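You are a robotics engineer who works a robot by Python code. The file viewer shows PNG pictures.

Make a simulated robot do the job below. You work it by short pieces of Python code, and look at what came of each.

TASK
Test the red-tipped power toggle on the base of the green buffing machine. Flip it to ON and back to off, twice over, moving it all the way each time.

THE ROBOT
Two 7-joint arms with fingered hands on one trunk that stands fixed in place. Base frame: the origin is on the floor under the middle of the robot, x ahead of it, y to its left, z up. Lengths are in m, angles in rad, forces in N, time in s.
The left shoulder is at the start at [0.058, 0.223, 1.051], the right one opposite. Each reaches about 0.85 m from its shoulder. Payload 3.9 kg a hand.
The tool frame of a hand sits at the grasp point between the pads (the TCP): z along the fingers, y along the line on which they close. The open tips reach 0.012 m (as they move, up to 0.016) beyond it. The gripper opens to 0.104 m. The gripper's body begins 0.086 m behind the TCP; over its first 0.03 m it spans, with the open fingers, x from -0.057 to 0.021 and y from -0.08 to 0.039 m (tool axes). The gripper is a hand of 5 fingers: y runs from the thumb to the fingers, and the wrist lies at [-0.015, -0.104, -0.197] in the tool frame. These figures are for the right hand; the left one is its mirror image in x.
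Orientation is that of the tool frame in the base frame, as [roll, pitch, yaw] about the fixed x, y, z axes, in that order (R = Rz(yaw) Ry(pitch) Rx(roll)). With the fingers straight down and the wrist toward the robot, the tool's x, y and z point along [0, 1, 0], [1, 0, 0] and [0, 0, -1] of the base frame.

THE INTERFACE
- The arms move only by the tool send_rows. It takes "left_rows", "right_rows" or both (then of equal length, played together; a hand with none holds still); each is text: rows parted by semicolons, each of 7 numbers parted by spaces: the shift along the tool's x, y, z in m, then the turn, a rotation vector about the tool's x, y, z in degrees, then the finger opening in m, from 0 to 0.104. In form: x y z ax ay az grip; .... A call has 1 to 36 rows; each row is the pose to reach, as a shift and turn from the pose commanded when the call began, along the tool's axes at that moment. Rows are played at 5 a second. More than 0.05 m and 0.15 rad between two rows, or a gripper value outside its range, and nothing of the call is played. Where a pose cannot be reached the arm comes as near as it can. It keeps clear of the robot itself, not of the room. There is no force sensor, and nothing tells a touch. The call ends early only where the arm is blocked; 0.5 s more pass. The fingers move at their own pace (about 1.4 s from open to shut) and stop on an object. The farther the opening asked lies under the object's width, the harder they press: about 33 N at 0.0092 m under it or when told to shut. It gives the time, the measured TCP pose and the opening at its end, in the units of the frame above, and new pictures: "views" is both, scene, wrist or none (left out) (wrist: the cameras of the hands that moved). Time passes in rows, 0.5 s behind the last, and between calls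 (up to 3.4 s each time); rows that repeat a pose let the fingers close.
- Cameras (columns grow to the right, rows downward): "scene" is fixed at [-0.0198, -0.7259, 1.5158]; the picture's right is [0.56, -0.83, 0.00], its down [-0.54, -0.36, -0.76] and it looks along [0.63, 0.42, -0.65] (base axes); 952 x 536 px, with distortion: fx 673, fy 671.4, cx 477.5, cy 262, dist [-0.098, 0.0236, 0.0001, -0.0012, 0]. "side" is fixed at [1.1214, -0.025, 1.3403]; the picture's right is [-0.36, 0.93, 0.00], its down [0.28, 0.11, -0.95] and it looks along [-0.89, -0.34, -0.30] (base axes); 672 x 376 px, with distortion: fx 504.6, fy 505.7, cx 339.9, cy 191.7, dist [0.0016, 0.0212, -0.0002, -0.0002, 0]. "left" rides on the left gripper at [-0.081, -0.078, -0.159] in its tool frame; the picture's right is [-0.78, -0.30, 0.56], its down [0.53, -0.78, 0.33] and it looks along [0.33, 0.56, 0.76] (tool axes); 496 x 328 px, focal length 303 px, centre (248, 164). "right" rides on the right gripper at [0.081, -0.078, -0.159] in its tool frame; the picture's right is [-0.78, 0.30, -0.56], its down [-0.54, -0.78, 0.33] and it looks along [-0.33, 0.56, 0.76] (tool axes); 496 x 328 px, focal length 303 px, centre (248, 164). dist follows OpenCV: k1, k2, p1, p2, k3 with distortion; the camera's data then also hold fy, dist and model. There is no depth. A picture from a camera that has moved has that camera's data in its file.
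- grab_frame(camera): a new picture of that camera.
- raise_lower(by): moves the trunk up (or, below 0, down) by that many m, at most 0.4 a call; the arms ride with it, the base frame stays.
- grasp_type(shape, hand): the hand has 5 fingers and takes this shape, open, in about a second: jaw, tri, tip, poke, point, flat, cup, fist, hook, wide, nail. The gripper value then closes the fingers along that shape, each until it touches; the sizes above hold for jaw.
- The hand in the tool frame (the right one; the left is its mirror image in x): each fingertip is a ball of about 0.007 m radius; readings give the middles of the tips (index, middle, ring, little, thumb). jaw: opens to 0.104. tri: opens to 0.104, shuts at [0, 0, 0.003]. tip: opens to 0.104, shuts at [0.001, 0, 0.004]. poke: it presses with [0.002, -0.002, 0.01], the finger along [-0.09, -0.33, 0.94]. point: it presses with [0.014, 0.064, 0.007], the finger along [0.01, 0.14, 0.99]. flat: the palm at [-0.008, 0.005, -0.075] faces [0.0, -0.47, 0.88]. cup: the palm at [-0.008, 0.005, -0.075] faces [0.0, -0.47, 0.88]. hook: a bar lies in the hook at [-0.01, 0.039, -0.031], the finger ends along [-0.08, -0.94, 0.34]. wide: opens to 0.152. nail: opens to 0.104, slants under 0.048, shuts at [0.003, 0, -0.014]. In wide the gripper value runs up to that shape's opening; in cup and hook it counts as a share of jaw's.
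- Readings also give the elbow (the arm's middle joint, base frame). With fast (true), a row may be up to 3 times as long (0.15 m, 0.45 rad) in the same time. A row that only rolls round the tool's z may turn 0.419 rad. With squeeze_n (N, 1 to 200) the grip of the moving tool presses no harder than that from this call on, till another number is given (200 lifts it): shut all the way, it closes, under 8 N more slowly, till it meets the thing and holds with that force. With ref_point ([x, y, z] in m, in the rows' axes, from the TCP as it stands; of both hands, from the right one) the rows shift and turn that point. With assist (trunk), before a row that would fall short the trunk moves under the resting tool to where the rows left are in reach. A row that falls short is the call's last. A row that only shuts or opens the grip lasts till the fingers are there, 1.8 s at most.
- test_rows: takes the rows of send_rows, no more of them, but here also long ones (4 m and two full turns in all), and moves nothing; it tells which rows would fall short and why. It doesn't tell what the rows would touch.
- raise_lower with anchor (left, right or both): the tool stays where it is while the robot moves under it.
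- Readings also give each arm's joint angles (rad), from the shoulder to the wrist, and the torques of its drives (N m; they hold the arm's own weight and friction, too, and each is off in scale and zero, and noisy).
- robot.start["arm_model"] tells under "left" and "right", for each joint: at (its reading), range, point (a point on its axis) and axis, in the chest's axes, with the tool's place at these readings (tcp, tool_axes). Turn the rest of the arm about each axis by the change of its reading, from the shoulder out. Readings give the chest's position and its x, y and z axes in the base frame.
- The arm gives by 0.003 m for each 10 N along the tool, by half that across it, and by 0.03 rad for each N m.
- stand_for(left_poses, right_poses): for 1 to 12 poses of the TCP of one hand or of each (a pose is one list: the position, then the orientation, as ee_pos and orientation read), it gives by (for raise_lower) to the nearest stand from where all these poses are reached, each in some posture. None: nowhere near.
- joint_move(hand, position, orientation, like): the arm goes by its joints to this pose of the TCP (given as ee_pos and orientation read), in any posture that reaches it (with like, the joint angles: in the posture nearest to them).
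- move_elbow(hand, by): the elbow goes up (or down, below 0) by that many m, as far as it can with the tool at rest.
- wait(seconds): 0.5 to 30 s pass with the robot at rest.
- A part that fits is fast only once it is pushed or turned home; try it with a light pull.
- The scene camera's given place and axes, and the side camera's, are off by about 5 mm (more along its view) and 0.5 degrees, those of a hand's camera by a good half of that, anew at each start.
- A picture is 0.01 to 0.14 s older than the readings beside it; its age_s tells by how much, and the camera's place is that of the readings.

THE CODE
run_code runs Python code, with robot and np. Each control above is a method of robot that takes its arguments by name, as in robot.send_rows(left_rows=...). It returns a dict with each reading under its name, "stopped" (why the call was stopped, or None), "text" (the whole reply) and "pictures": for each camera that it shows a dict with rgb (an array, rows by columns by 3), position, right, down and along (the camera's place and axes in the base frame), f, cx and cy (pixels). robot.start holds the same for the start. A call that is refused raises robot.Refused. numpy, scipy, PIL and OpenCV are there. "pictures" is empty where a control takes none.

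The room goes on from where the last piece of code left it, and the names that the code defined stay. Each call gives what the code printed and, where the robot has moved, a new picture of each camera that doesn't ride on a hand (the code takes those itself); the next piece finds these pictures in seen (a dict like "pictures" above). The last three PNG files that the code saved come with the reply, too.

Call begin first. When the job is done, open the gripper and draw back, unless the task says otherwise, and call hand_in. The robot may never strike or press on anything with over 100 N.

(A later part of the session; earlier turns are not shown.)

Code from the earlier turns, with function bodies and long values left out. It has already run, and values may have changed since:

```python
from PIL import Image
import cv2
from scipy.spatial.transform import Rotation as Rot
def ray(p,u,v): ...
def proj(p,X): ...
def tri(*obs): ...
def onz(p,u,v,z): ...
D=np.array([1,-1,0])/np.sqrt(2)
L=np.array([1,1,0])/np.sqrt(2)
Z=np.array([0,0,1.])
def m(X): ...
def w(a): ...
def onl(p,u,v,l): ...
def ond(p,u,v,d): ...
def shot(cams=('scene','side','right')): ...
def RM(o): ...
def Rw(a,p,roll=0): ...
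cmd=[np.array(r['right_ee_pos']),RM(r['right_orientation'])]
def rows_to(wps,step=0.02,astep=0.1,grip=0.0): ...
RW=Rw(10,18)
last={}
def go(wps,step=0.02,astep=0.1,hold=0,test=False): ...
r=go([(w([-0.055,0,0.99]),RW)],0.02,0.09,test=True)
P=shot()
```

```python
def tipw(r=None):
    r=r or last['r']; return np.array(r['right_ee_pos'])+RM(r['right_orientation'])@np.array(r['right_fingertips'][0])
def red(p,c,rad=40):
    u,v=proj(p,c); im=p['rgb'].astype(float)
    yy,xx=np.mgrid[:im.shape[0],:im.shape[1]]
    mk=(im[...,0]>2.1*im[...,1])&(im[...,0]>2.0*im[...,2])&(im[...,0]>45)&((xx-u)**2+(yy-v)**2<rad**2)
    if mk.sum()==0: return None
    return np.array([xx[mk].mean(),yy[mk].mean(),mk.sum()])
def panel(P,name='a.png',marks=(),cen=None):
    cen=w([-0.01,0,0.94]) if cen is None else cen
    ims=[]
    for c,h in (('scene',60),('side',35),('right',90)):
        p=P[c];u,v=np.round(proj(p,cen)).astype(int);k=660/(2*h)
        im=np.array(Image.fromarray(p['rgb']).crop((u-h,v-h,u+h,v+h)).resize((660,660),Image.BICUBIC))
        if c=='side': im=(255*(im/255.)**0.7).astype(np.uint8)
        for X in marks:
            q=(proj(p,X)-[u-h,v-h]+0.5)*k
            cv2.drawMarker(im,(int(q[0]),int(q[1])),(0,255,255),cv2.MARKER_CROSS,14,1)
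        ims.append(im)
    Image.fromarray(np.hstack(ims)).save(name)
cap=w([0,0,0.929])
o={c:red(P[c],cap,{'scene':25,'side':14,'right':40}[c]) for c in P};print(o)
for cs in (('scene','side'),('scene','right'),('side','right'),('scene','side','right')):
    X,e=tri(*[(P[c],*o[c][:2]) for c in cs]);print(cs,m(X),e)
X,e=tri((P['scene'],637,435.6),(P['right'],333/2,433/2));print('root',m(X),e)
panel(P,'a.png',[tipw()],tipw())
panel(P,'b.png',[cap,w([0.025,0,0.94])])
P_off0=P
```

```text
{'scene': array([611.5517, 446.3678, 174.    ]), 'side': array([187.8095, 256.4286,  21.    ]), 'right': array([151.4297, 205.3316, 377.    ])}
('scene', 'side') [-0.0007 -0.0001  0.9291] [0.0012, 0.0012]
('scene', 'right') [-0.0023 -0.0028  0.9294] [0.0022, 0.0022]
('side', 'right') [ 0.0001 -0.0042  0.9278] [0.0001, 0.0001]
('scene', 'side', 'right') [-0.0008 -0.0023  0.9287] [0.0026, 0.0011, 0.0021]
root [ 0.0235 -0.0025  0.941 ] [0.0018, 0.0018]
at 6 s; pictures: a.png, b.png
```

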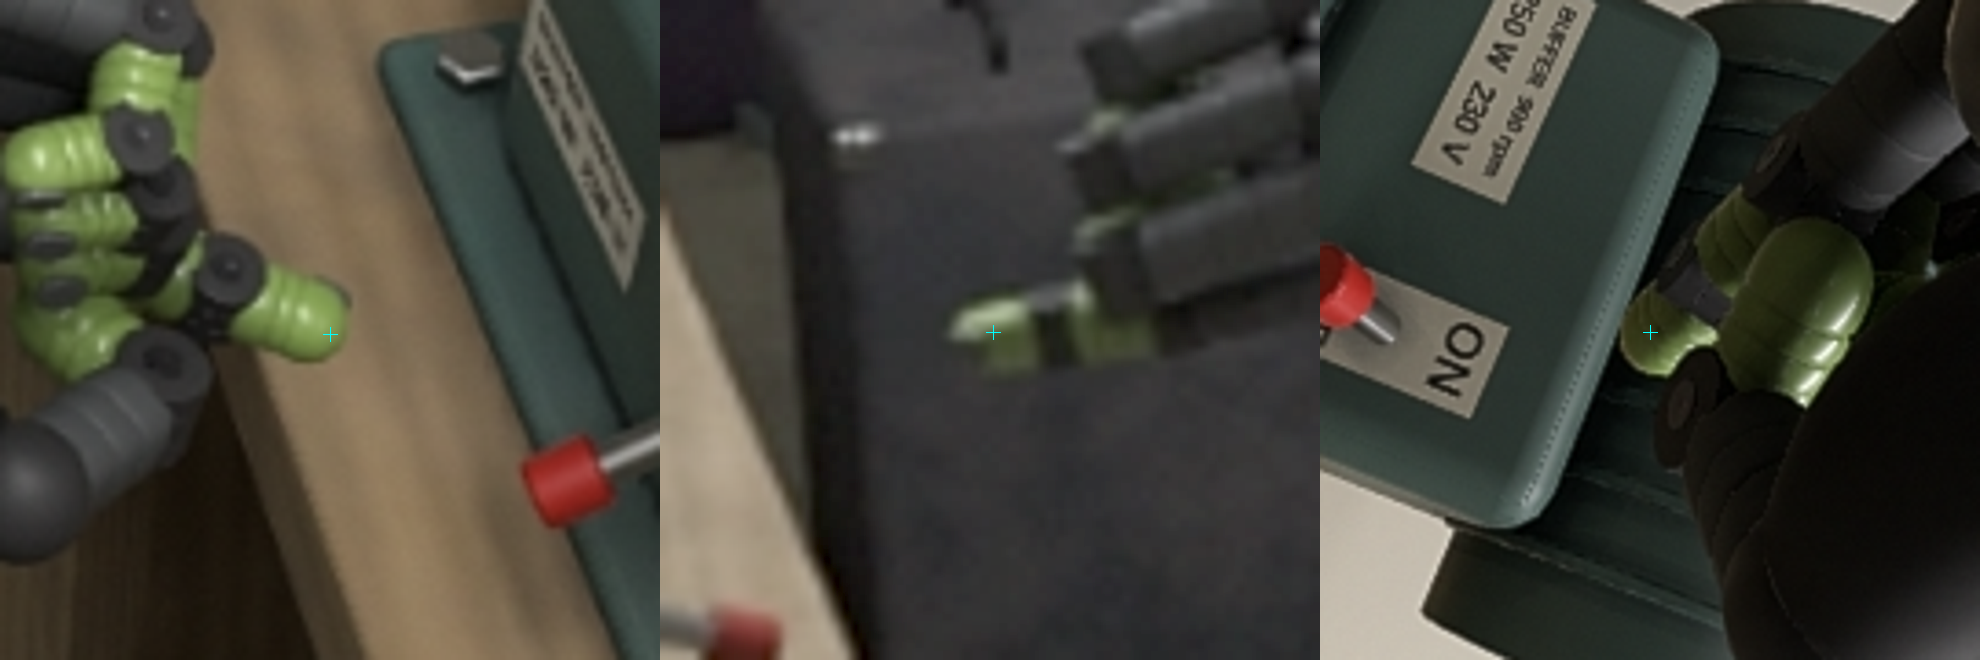

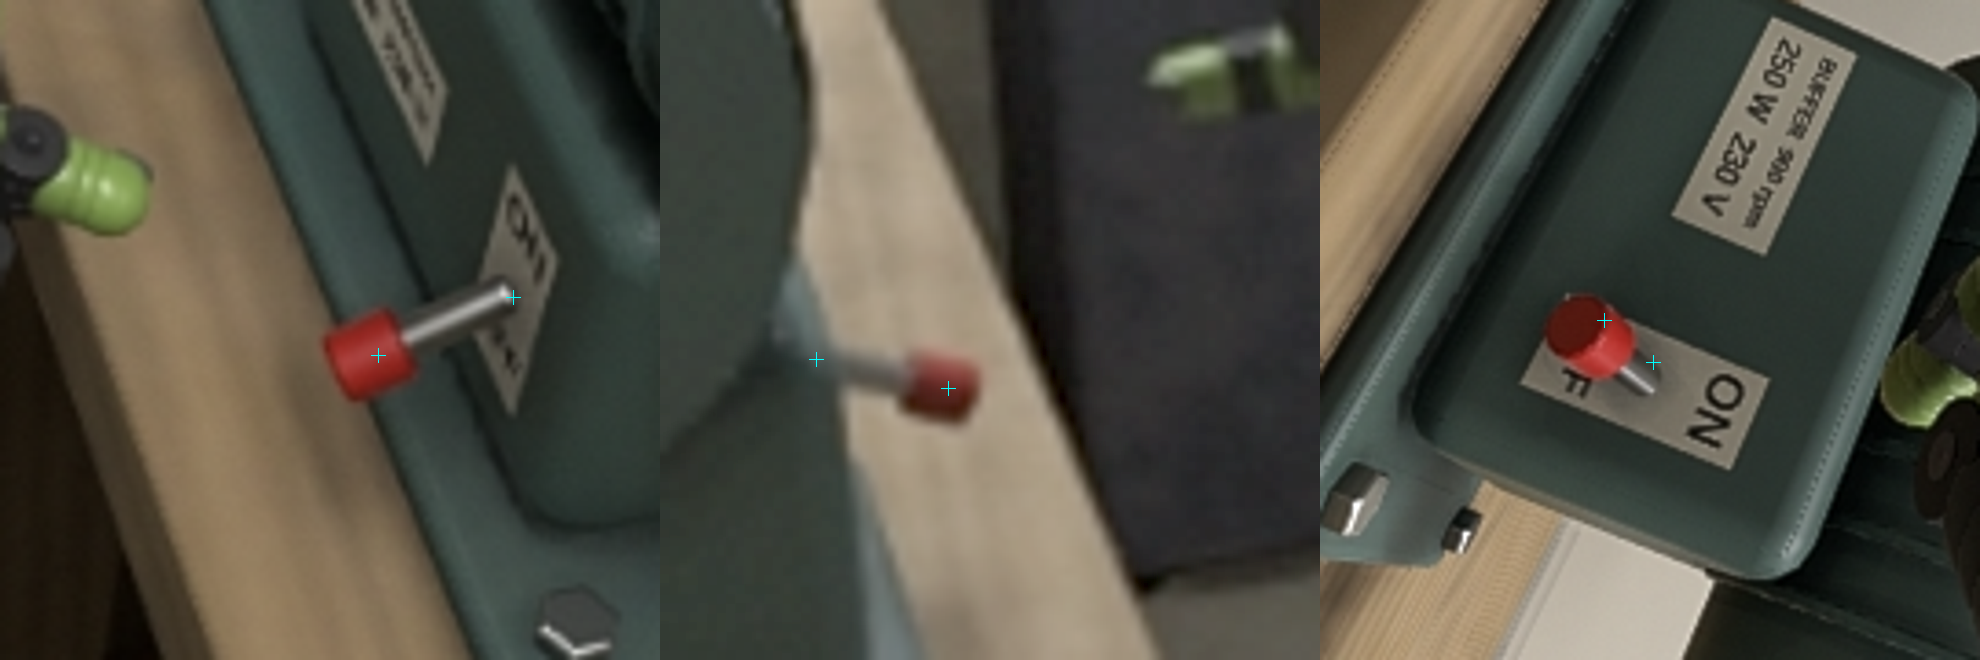

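```python
TIP=np.array([0.0016,0.0018,0.0027])
def at(d,l,z): return (w([d,l,z])-RW@TIP,RW)
LC=-0.004
r=go([at(-0.035,LC,0.95),at(-0.03,LC,0.910)],0.01,test=True)
P=shot();panel(P,'a.png',[tipw()])
Image.fromarray(P['right']['rgb']).resize((992,656),Image.BICUBIC).save('c.png')
```

```text
every row is in reach
right fingertips at the last pose, as now bent (base frame): [[0.361, -0.603, 0.91], [0.331, -0.569, 0.936], [0.327, -0.569, 0.954], [0.324, -0.568, 0.967], [0.333, -0.57, 0.92]]
n 10 stopped None t 8.3 tcp [-0.0342 -0.0074  0.9127] cmd [-0.0324 -0.0054  0.9124] ang err [0.19 0.21 0.24]
  tip [-0.0318 -0.006   0.9103] tool [0.0016, 0.0018, 0.0027] tau [1.8, 10.49, 2.87, 3.92, 0.31, 1.09, 0.05]
at 8 s; pictures: scene, side, a.png, c.png
```

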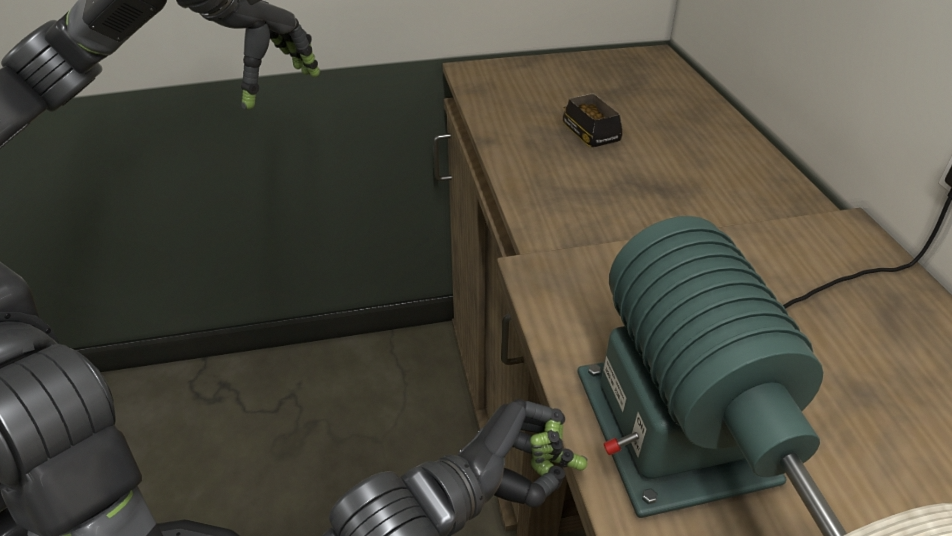

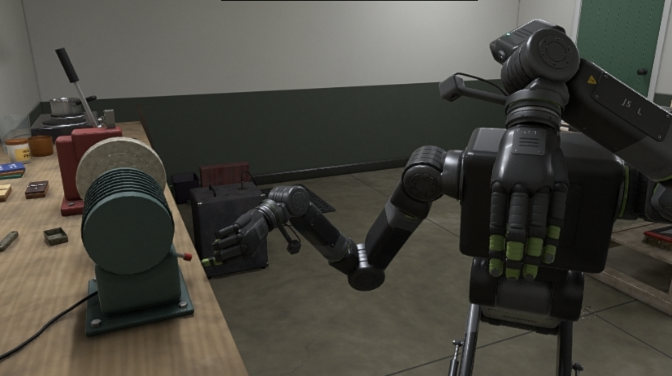

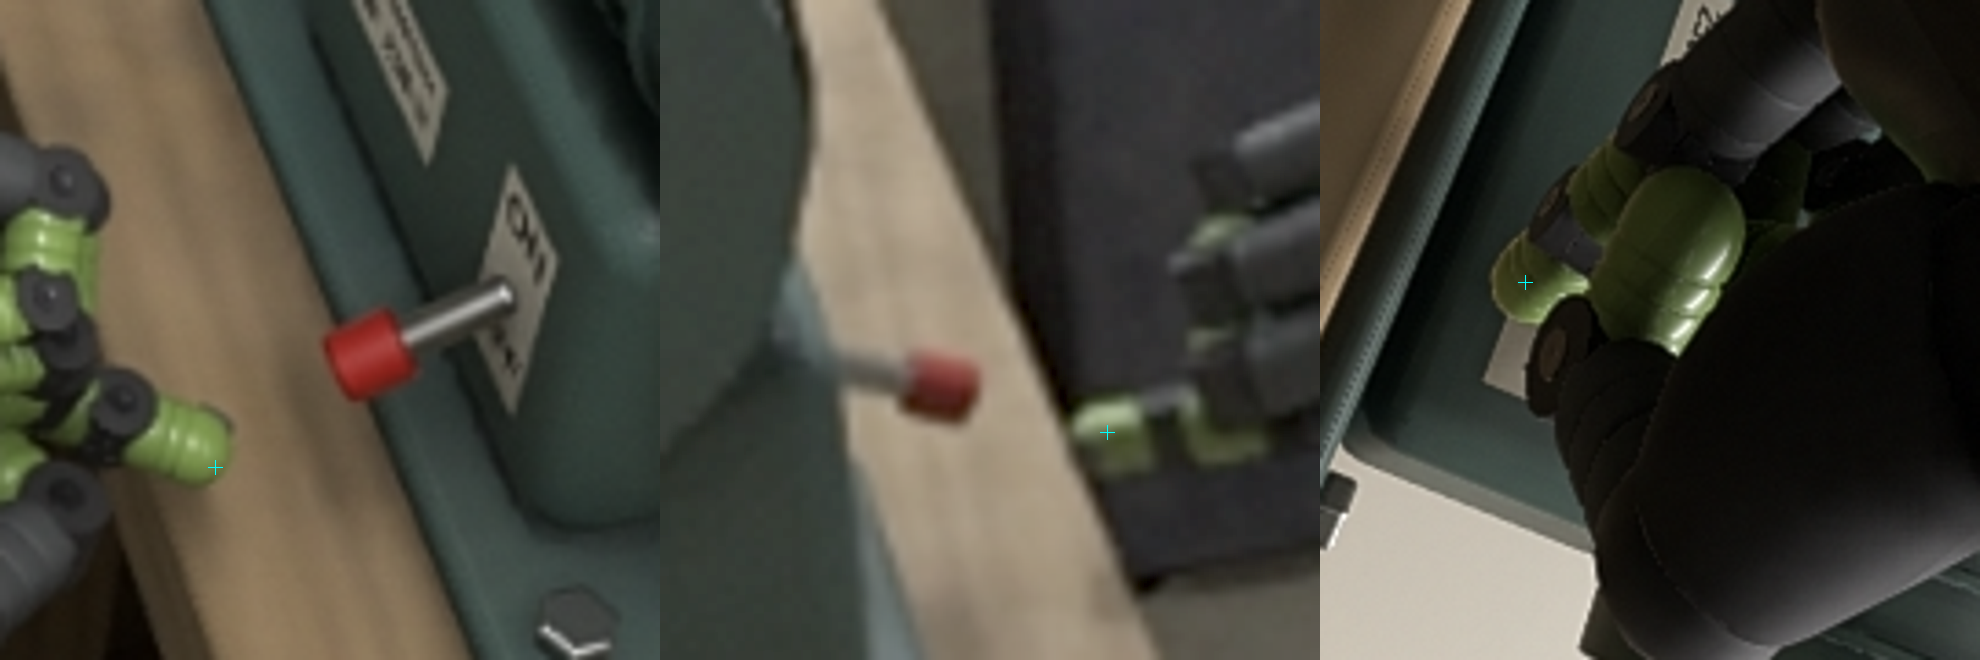

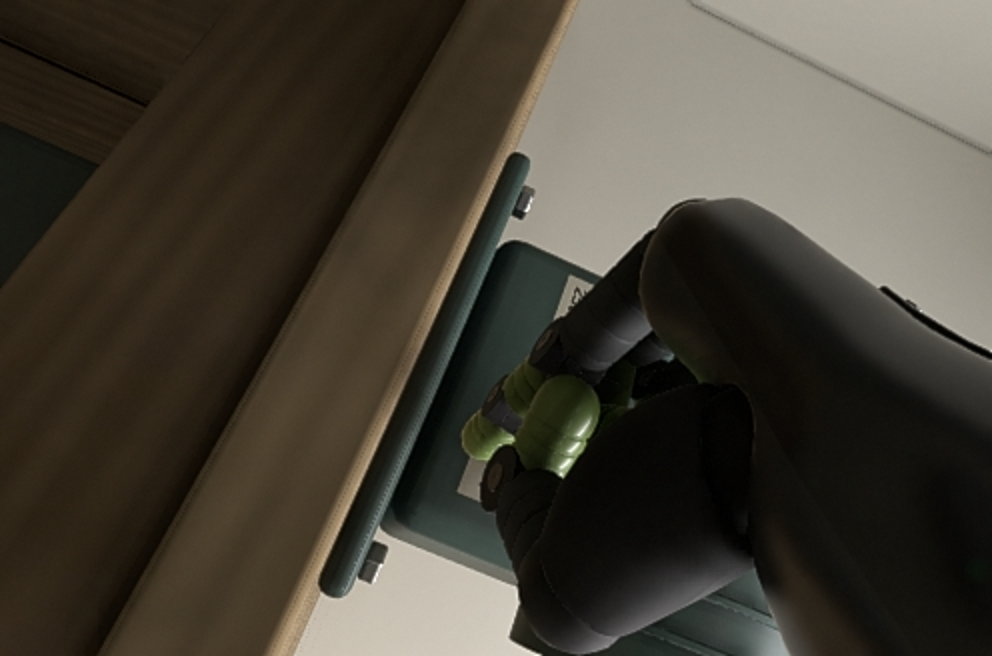

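```python
LC=-0.005
r=go([at(-0.025,LC,0.906),at(0.001,LC,0.906)],0.005)
P=shot();panel(P,'a.png',[tipw()])
```

```text
n 8 stopped None t 10.4 tcp [-0.004  -0.007   0.9084] cmd [-0.0014 -0.0064  0.9084] ang err [0.14 0.15 0.23]
  tip [-0.0017 -0.0056  0.906 ] tool [0.0016, 0.0018, 0.0027] tau [3.43, 11.27, 2.45, 3.82, 0.23, 1.06, 0.11]
at 10 s; pictures: scene, side, a.png
```

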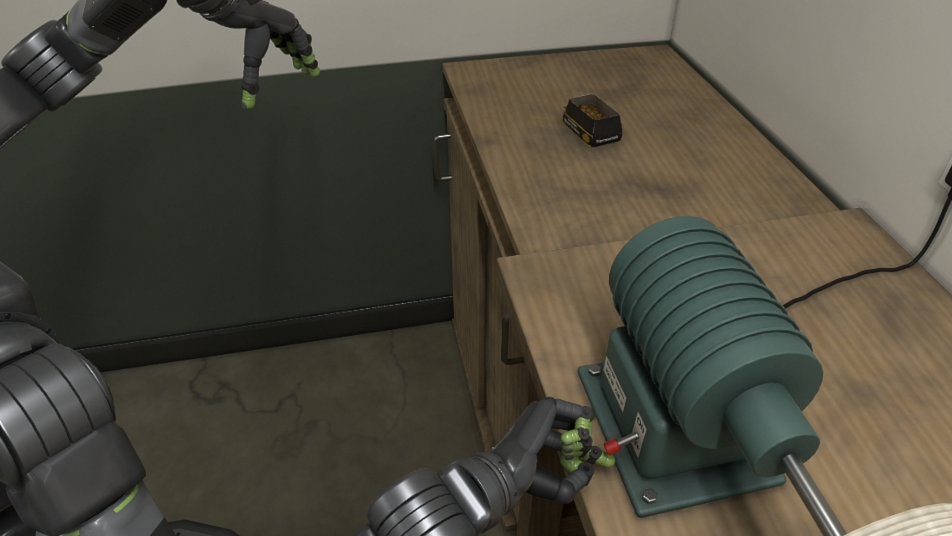

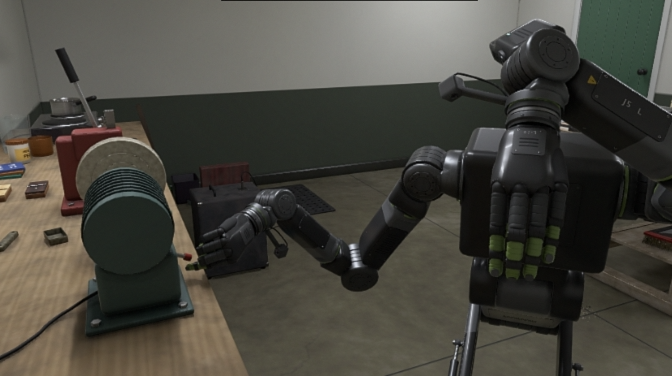

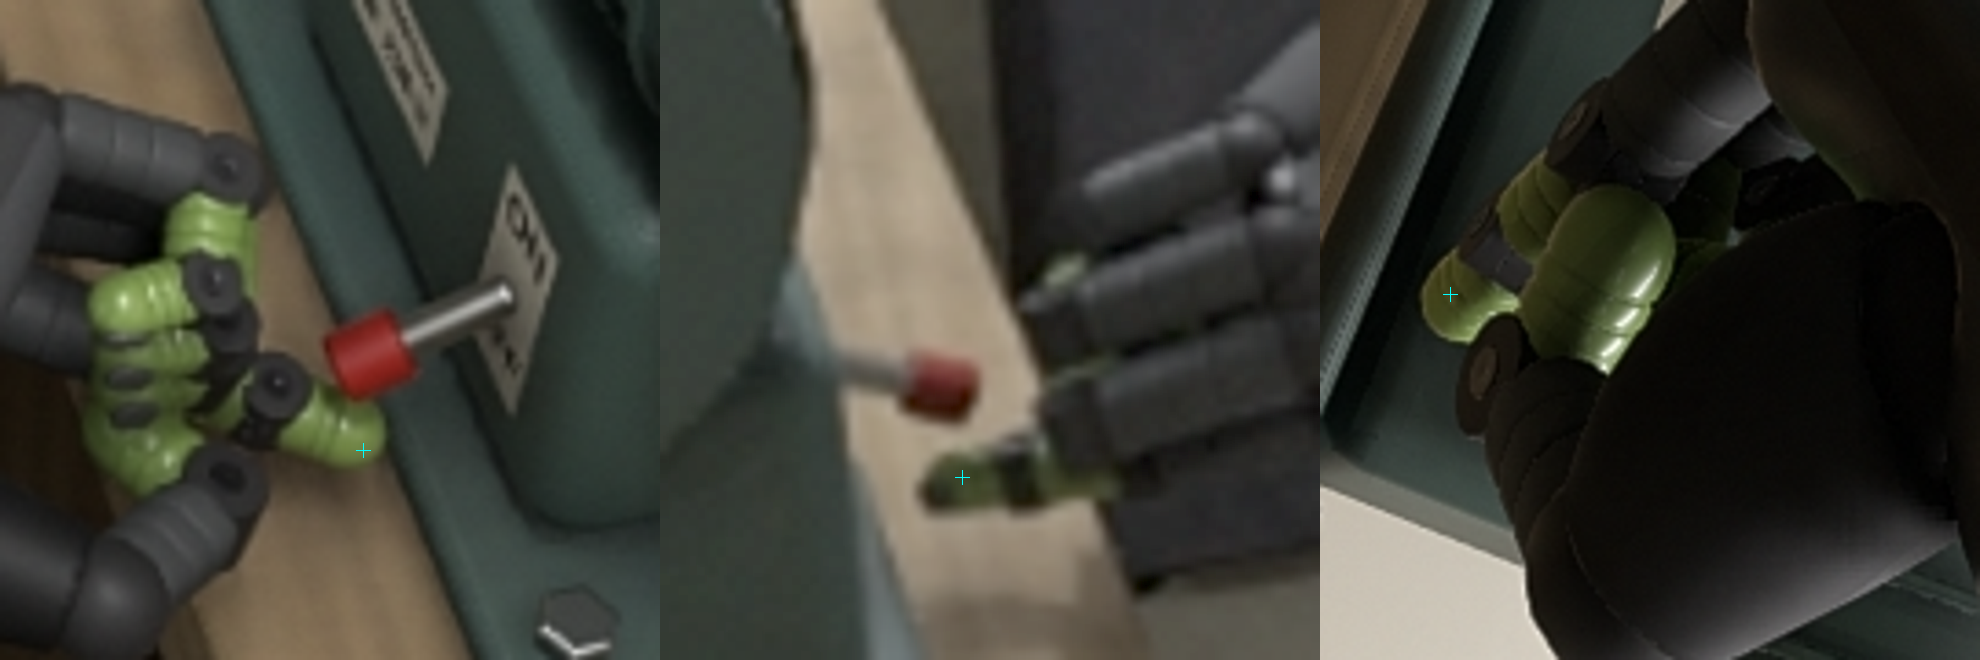

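```python
def capm(P):
    o={c:red(P[c],w([0,0,0.94]),{'scene':35,'side':16}[c]) for c in ('scene','side')}
    out={}
    for c in o:
        if o[c] is not None:
            q=m(onl(P[c],*o[c][:2],0)); out[c]=(o[c].round(1).tolist(),q[[0,2]].round(4).tolist(),round(float(np.degrees(np.arctan2(q[2]-0.9405,0.025-q[0]))),1))
    print('  cap',out); return out
capm(P)
r=go([at(0.004,LC,0.911),at(0.004,LC,0.920)],0.002)
P=shot();panel(P,'a.png',[tipw()]);capm(P)
```

```text
cap {'scene': ([611.6, 446.4, 168.0], [-0.0019, 0.929], -23.2), 'side': ([187.8, 255.8, 13.0], [0.0003, 0.9309], -21.2)}
n 8 stopped None t 12.5 tcp [ 0.0004 -0.0064  0.9217] cmd [ 0.0016 -0.0064  0.9224] ang err [0.14 0.15 0.23]
  tip [ 0.0027 -0.005   0.9193] tool [0.0016, 0.0018, 0.0027] tau [3.07, 12.43, 3.47, 3.82, 0.09, 1.41, -0.06]
  cap {'scene': ([610.8, 442.7, 132.0], [-0.0037, 0.936], -8.8), 'side': ([187.0, 253.0, 3.0], [0.0014, 0.937], -8.5)}
at 13 s; pictures: scene, side, a.png
```

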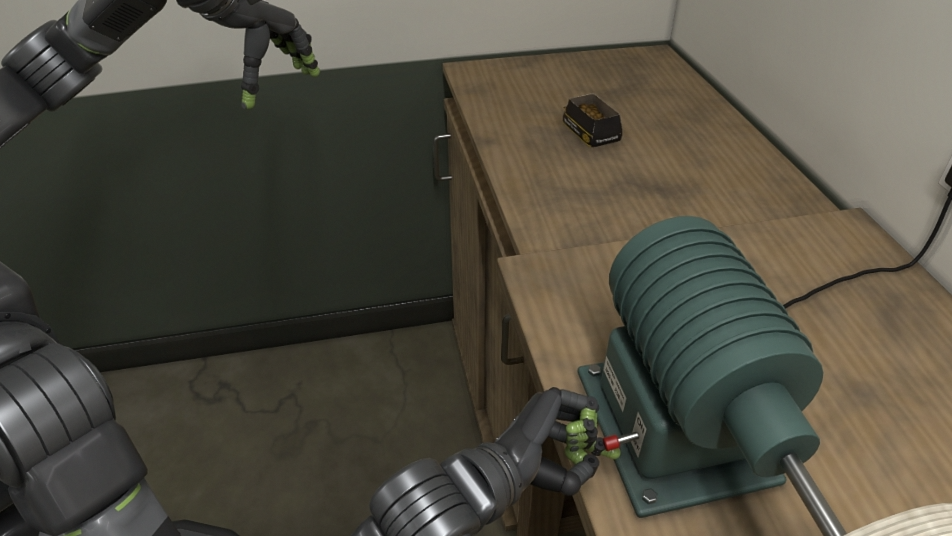

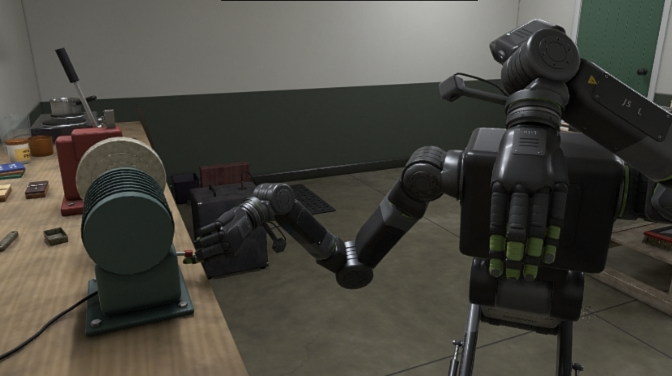

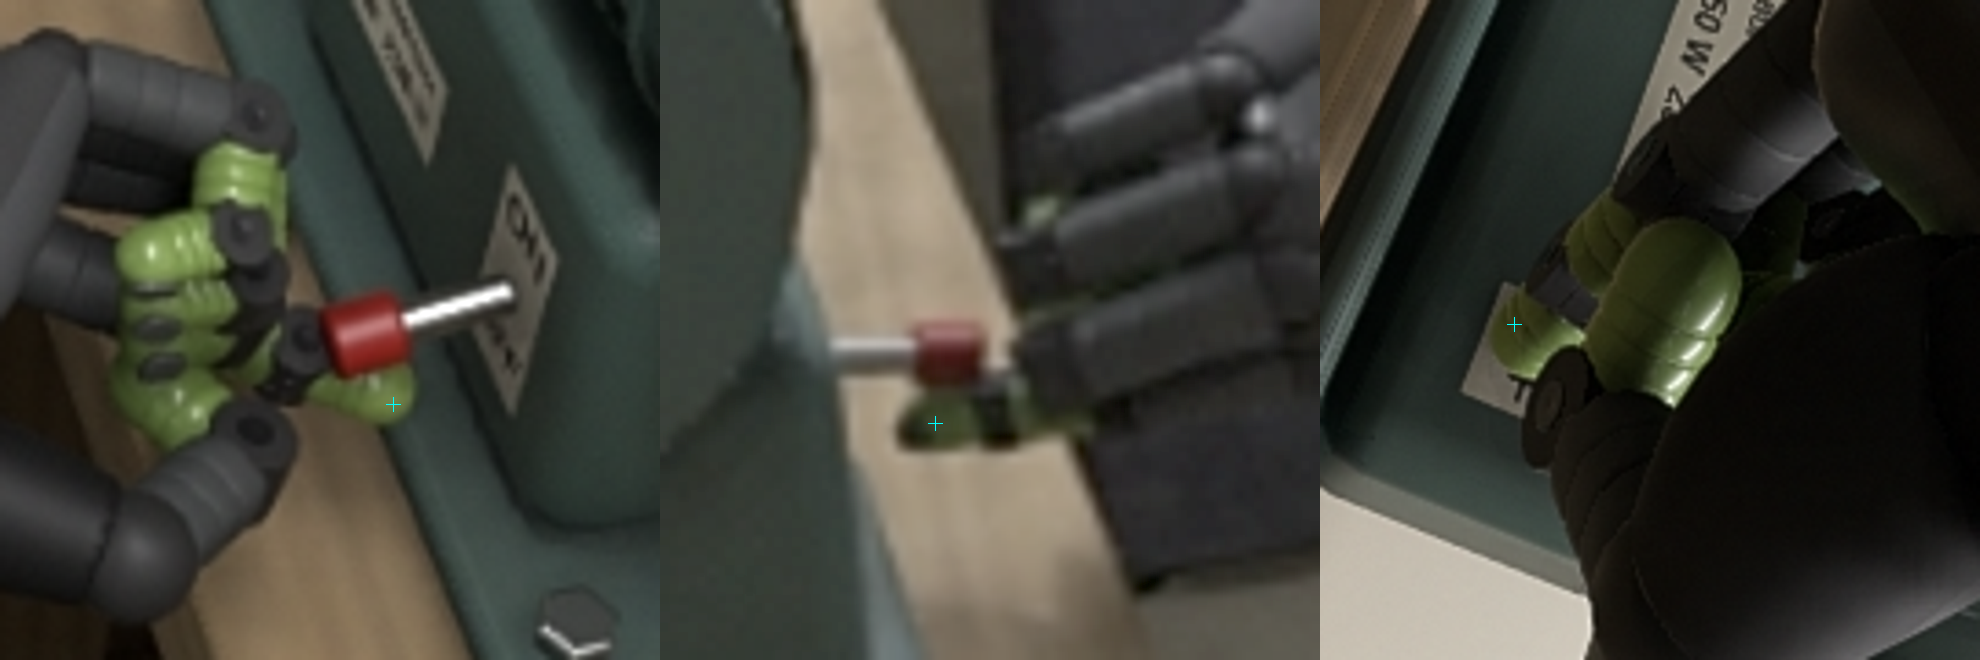

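```python
r=go([at(0.004,LC,0.932)],0.002)
P=shot();panel(P,'a.png',[tipw()]);capm(P)
```

```text
n 6 stopped None t 14.2 tcp [-0.0006 -0.0066  0.9357] cmd [ 0.0016 -0.0064  0.9344] ang err [0.25 0.15 0.23]
  tip [ 0.0018 -0.0052  0.9333] tool [0.0016, 0.0018, 0.0027] tau [3.82, 11.95, 2.86, 3.94, 0.23, 1.02, 0.13]
  cap {'scene': ([615.4, 432.1, 222.0], [-0.0014, 0.9538], 26.8), 'side': ([185.3, 244.3, 11.0], [0.003, 0.9555], 34.2)}
at 16 s; pictures: scene, side, a.png
```

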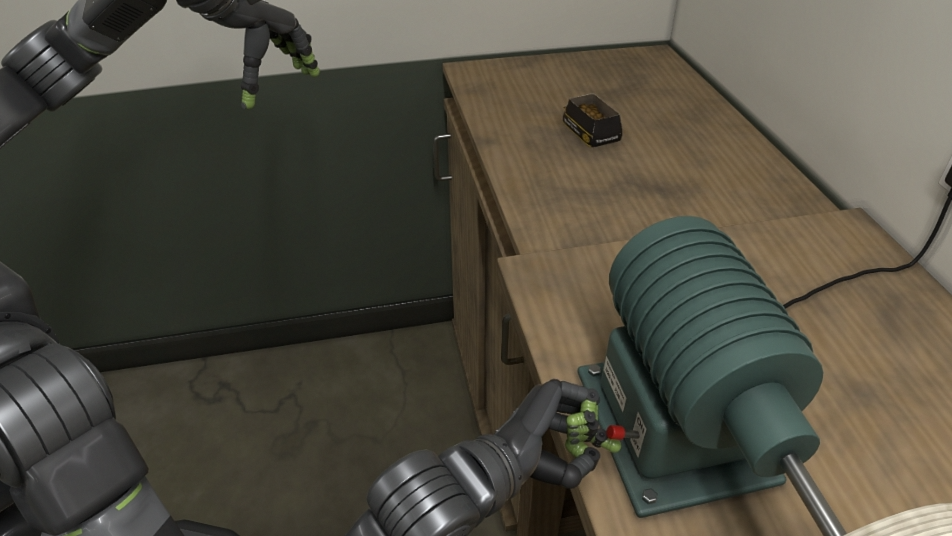

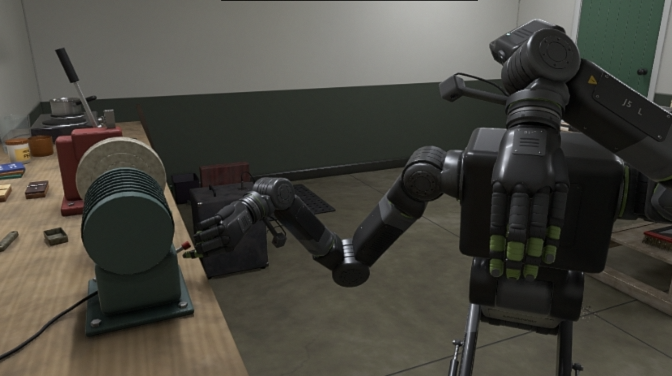

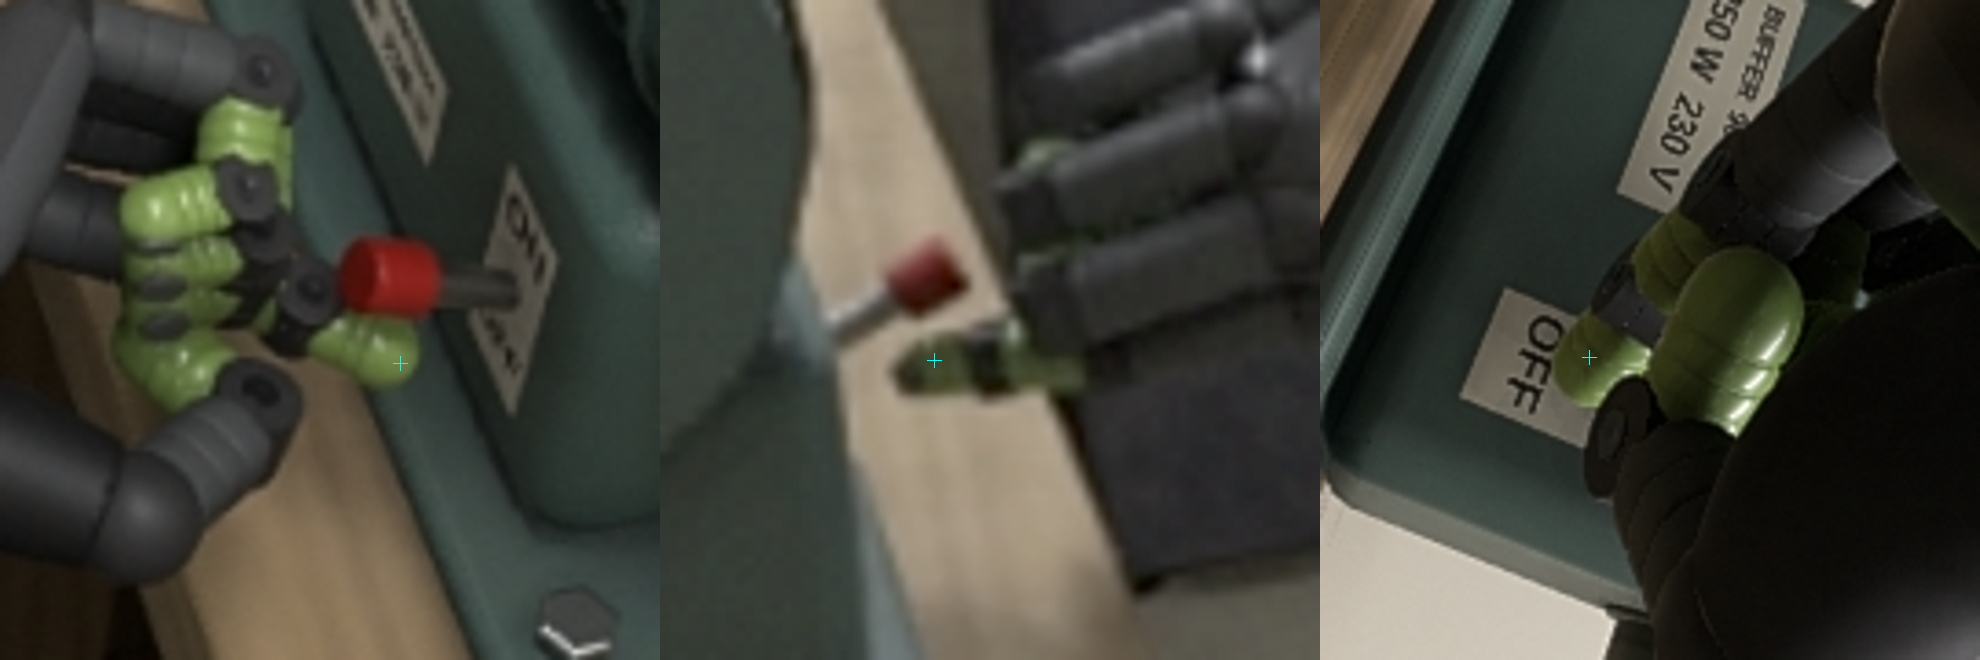

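```python
for z in (0.938,0.9405,0.943):
    r=go([at(0.004,LC,z)],0.002)
    P=shot();capm(P)
    if r['right_joint torques'][5]>1.75: break
panel(P,'a.png',[tipw()])
```

```text
n 3 stopped None t 18.9 tcp [-0.0008 -0.0071  0.9402] cmd [ 0.0016 -0.0064  0.9404] ang err [0.25 0.15 0.23]
  tip [ 0.0015 -0.0057  0.9378] tool [0.0016, 0.0018, 0.0027] tau [3.68, 11.85, 3.21, 4.49, 0.22, 1.41, 0.03]
  cap {'scene': ([615.7, 432.0, 217.0], [-0.0012, 0.9539], 27.2), 'side': ([185.2, 244.4, 12.0], [0.0032, 0.9552], 34.0)}
n 2 stopped None t 21.5 tcp [-0.0005 -0.007   0.9414] cmd [ 0.0016 -0.0064  0.9429] ang err [0.25 0.26 0.23]
  tip [ 0.0015 -0.008   0.9385] tool [0.0021, -0.0006, 0.0029] tau [4.33, 12.83, 4.05, 4.83, 0.1, 2.23, -0.12]
  cap {'scene': ([615.7, 432.0, 216.0], [-0.0011, 0.9539], 27.1), 'side': ([185.4, 244.4, 14.0], [0.0027, 0.9553], 33.5)}
at 23 s; pictures: scene, side, a.png
```

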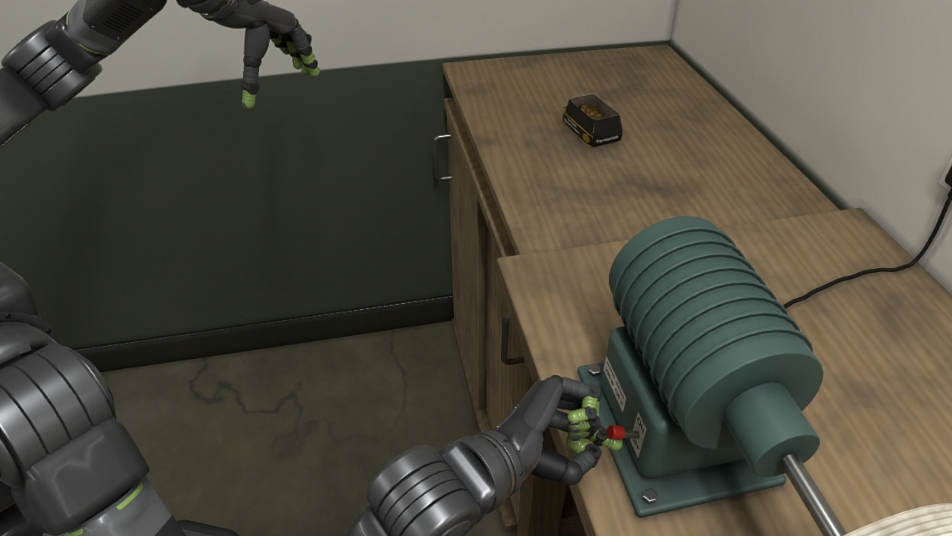

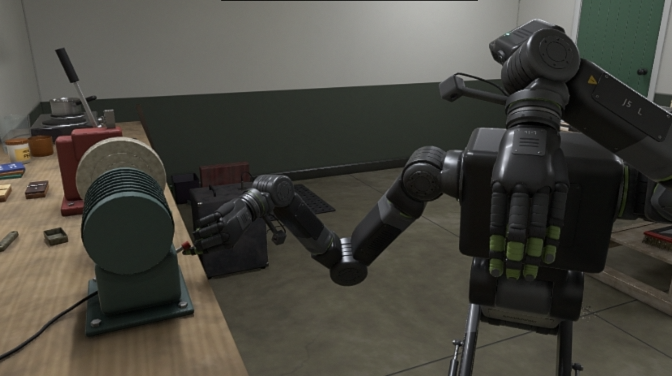

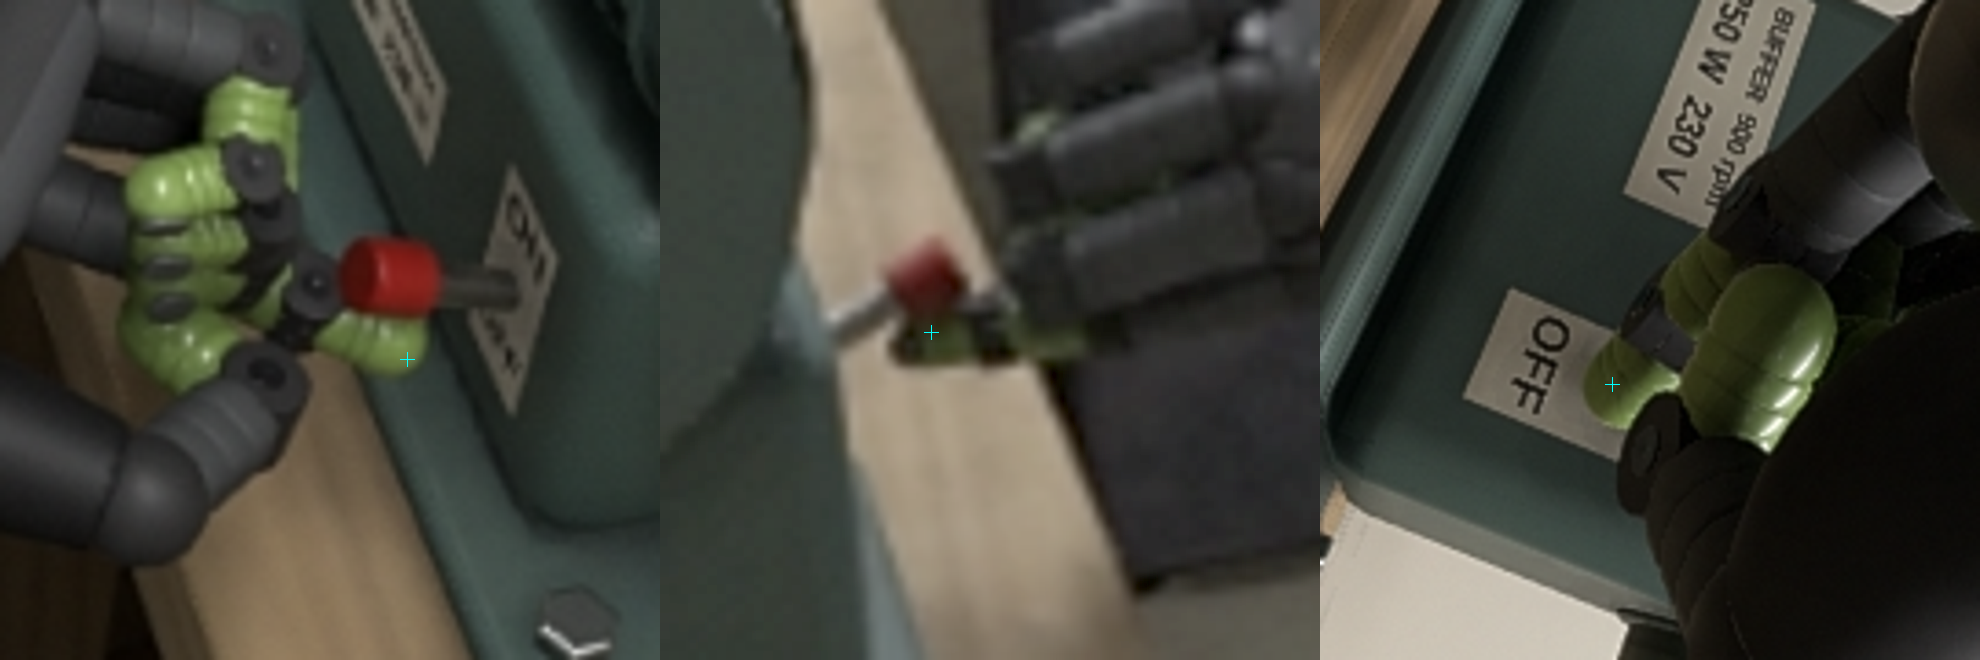

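```python
r=go([at(0.002,LC,0.931),at(-0.03,LC,0.931),at(-0.03,-0.003,0.977)],0.008)
LC=-0.003
P=shot();capm(P);panel(P,'b.png',[tipw()]);P_on1=P
r=go([at(0.0,LC,0.977)],0.006)
P=shot();capm(P);panel(P,'a.png',[tipw()])
```

```text
n 12 stopped None t 28.1 tcp [-0.035  -0.0056  0.9804] cmd [-0.0324 -0.0044  0.9794] ang err [0.25 0.15 0.23]
  tip [-0.0321 -0.0046  0.9764] tool [0.003, 0.0015, 0.0038] tau [2.26, 11.59, 2.75, 2.45, 0.12, 1.1, 0.0]
  cap {'scene': ([615.5, 431.8, 223.0], [-0.0014, 0.9542], 27.4), 'side': ([185.8, 244.8, 19.0], [0.0022, 0.9542], 31.0)}
n 5 stopped None t 31.7 tcp [-0.0047 -0.0056  0.9802] cmd [-0.0024 -0.0044  0.9794] ang err [0.25 0.15 0.23]
  tip [-0.0018 -0.0046  0.9762] tool [0.003, 0.0015, 0.0038] tau [4.19, 12.6, 2.41, 2.86, 0.03, 1.11, 0.11]
  cap {'scene': ([615.6, 432.1, 211.0], [-0.0012, 0.9537], 26.7), 'side': ([184.0, 244.2, 4.0], [0.0053, 0.9559], 38.1)}
at 33 s; pictures: scene, side, b.png, a.png
```

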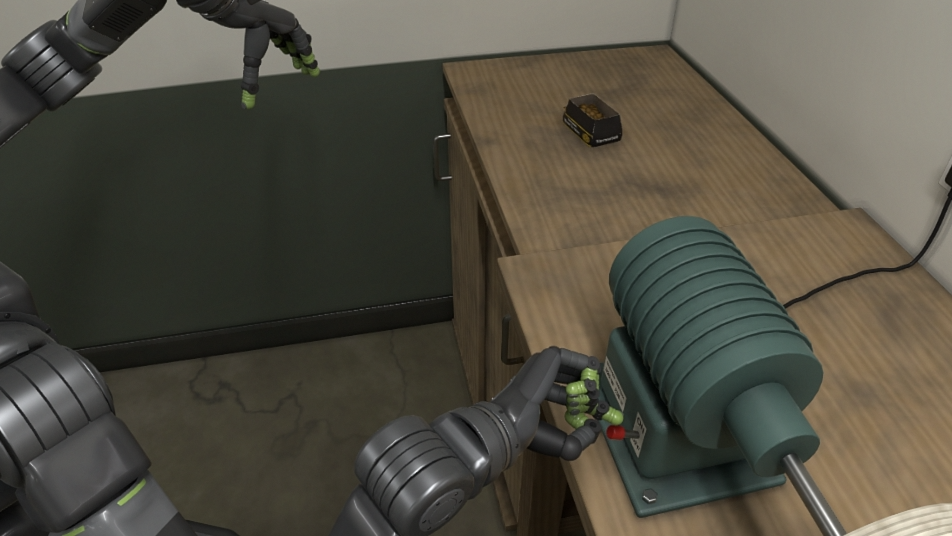

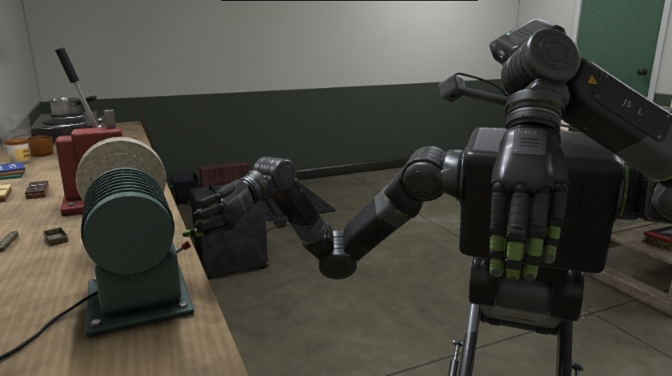

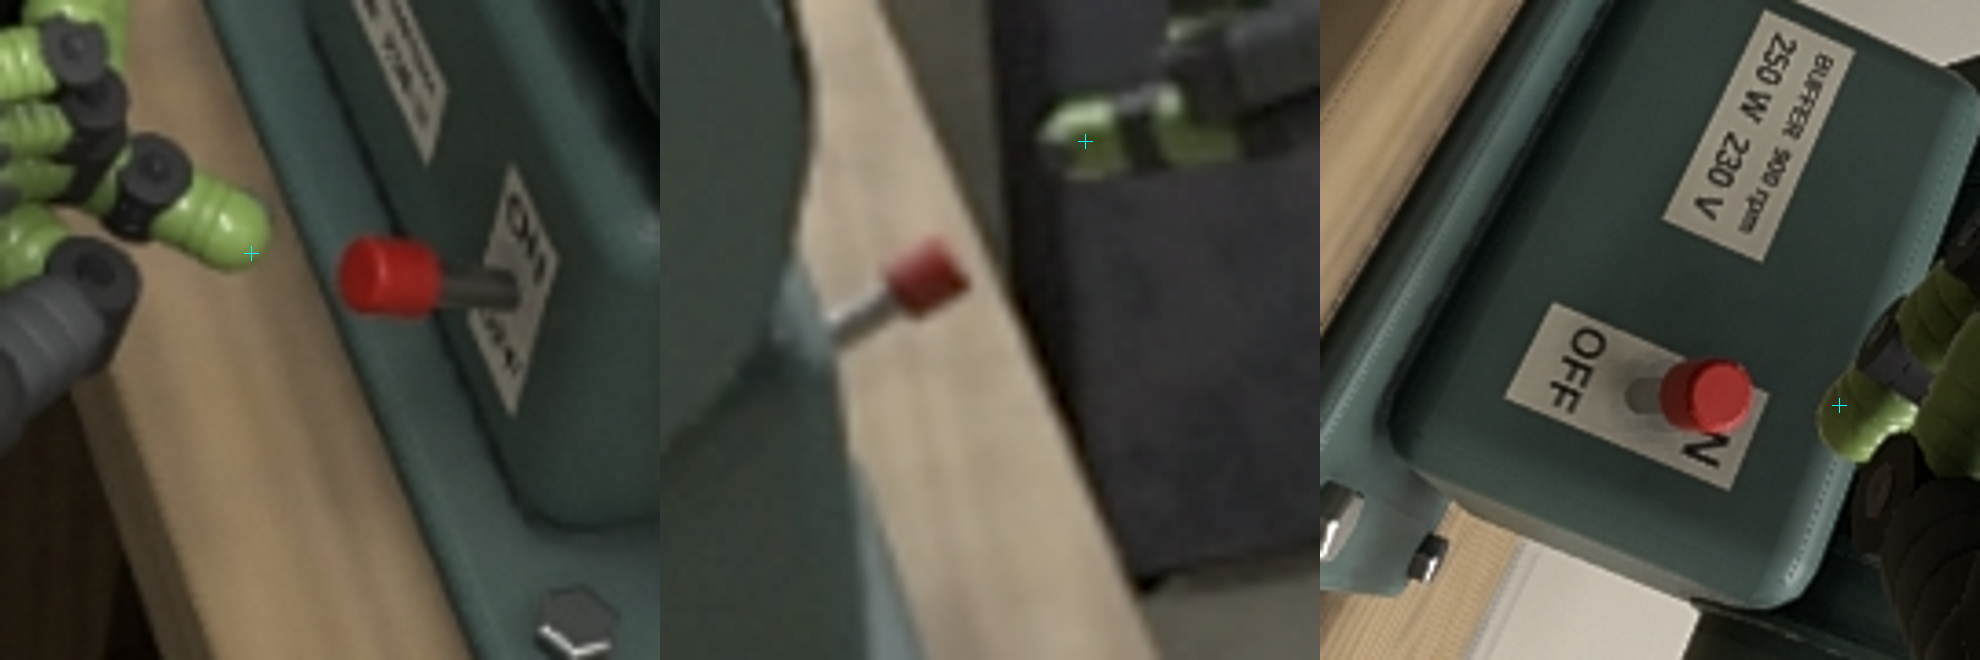

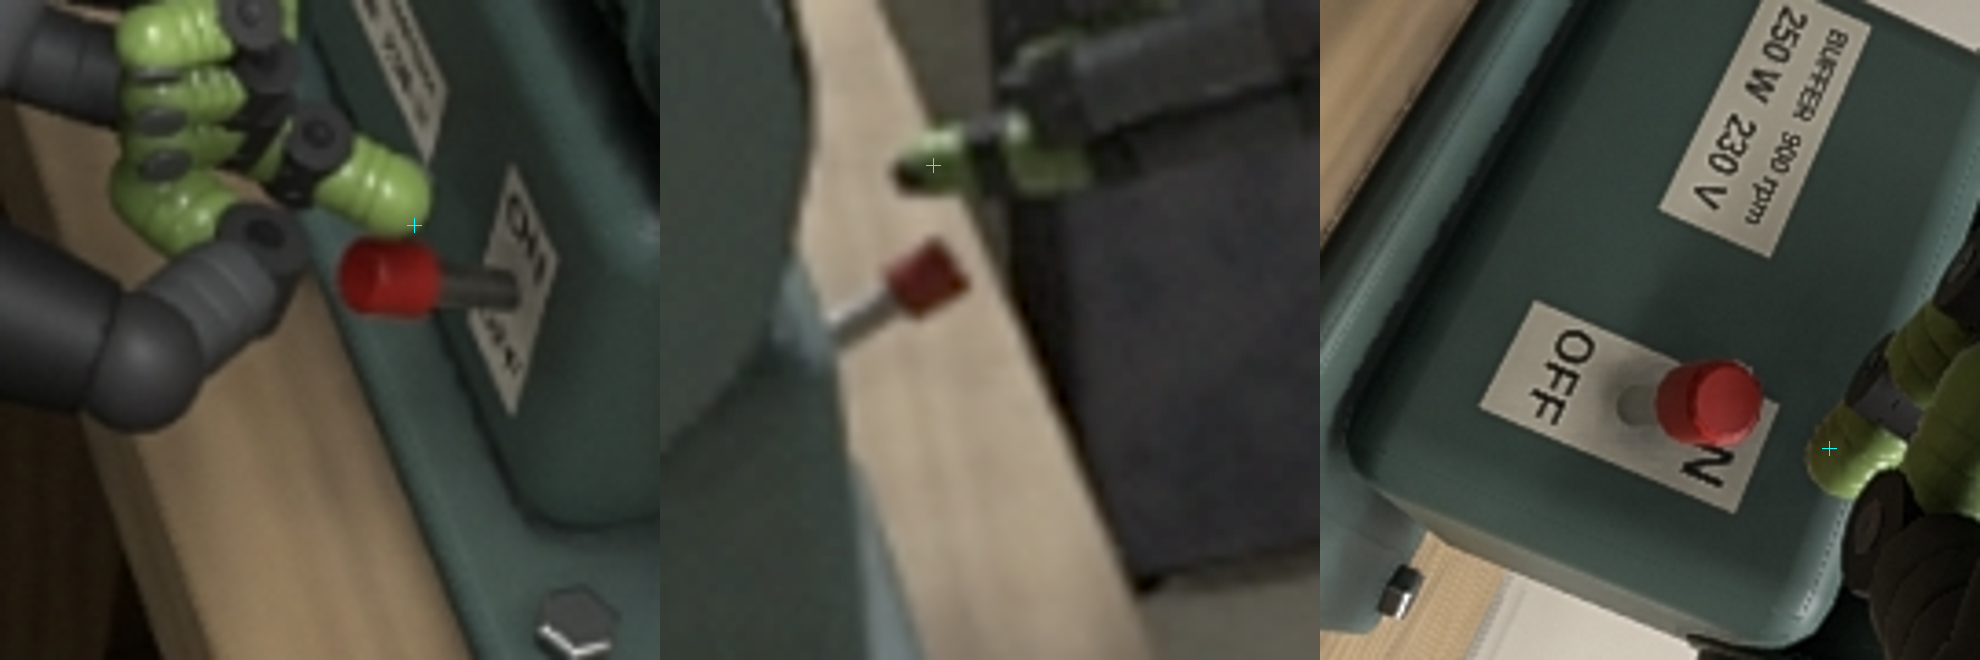

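```python
r=go([at(0.0025,LC,0.972),at(0.002,LC,0.948)],0.002)
P=shot();capm(P);panel(P,'a.png',[tipw()])
```

```text
n 16 stopped None t 38.8 tcp [-0.0026 -0.0059  0.9504] cmd [-0.0004 -0.0044  0.9504] ang err [0.25 0.15 0.23]
  tip [-0.0021 -0.0093  0.9474] tool [0.0025, -0.0033, 0.002] tau [3.43, 11.29, 2.78, 3.59, 0.06, 1.19, 0.09]
  cap {'scene': ([611.4, 448.7, 102.0], [-0.0015, 0.9246], -30.9)}
at 40 s; pictures: scene, side, a.png
```

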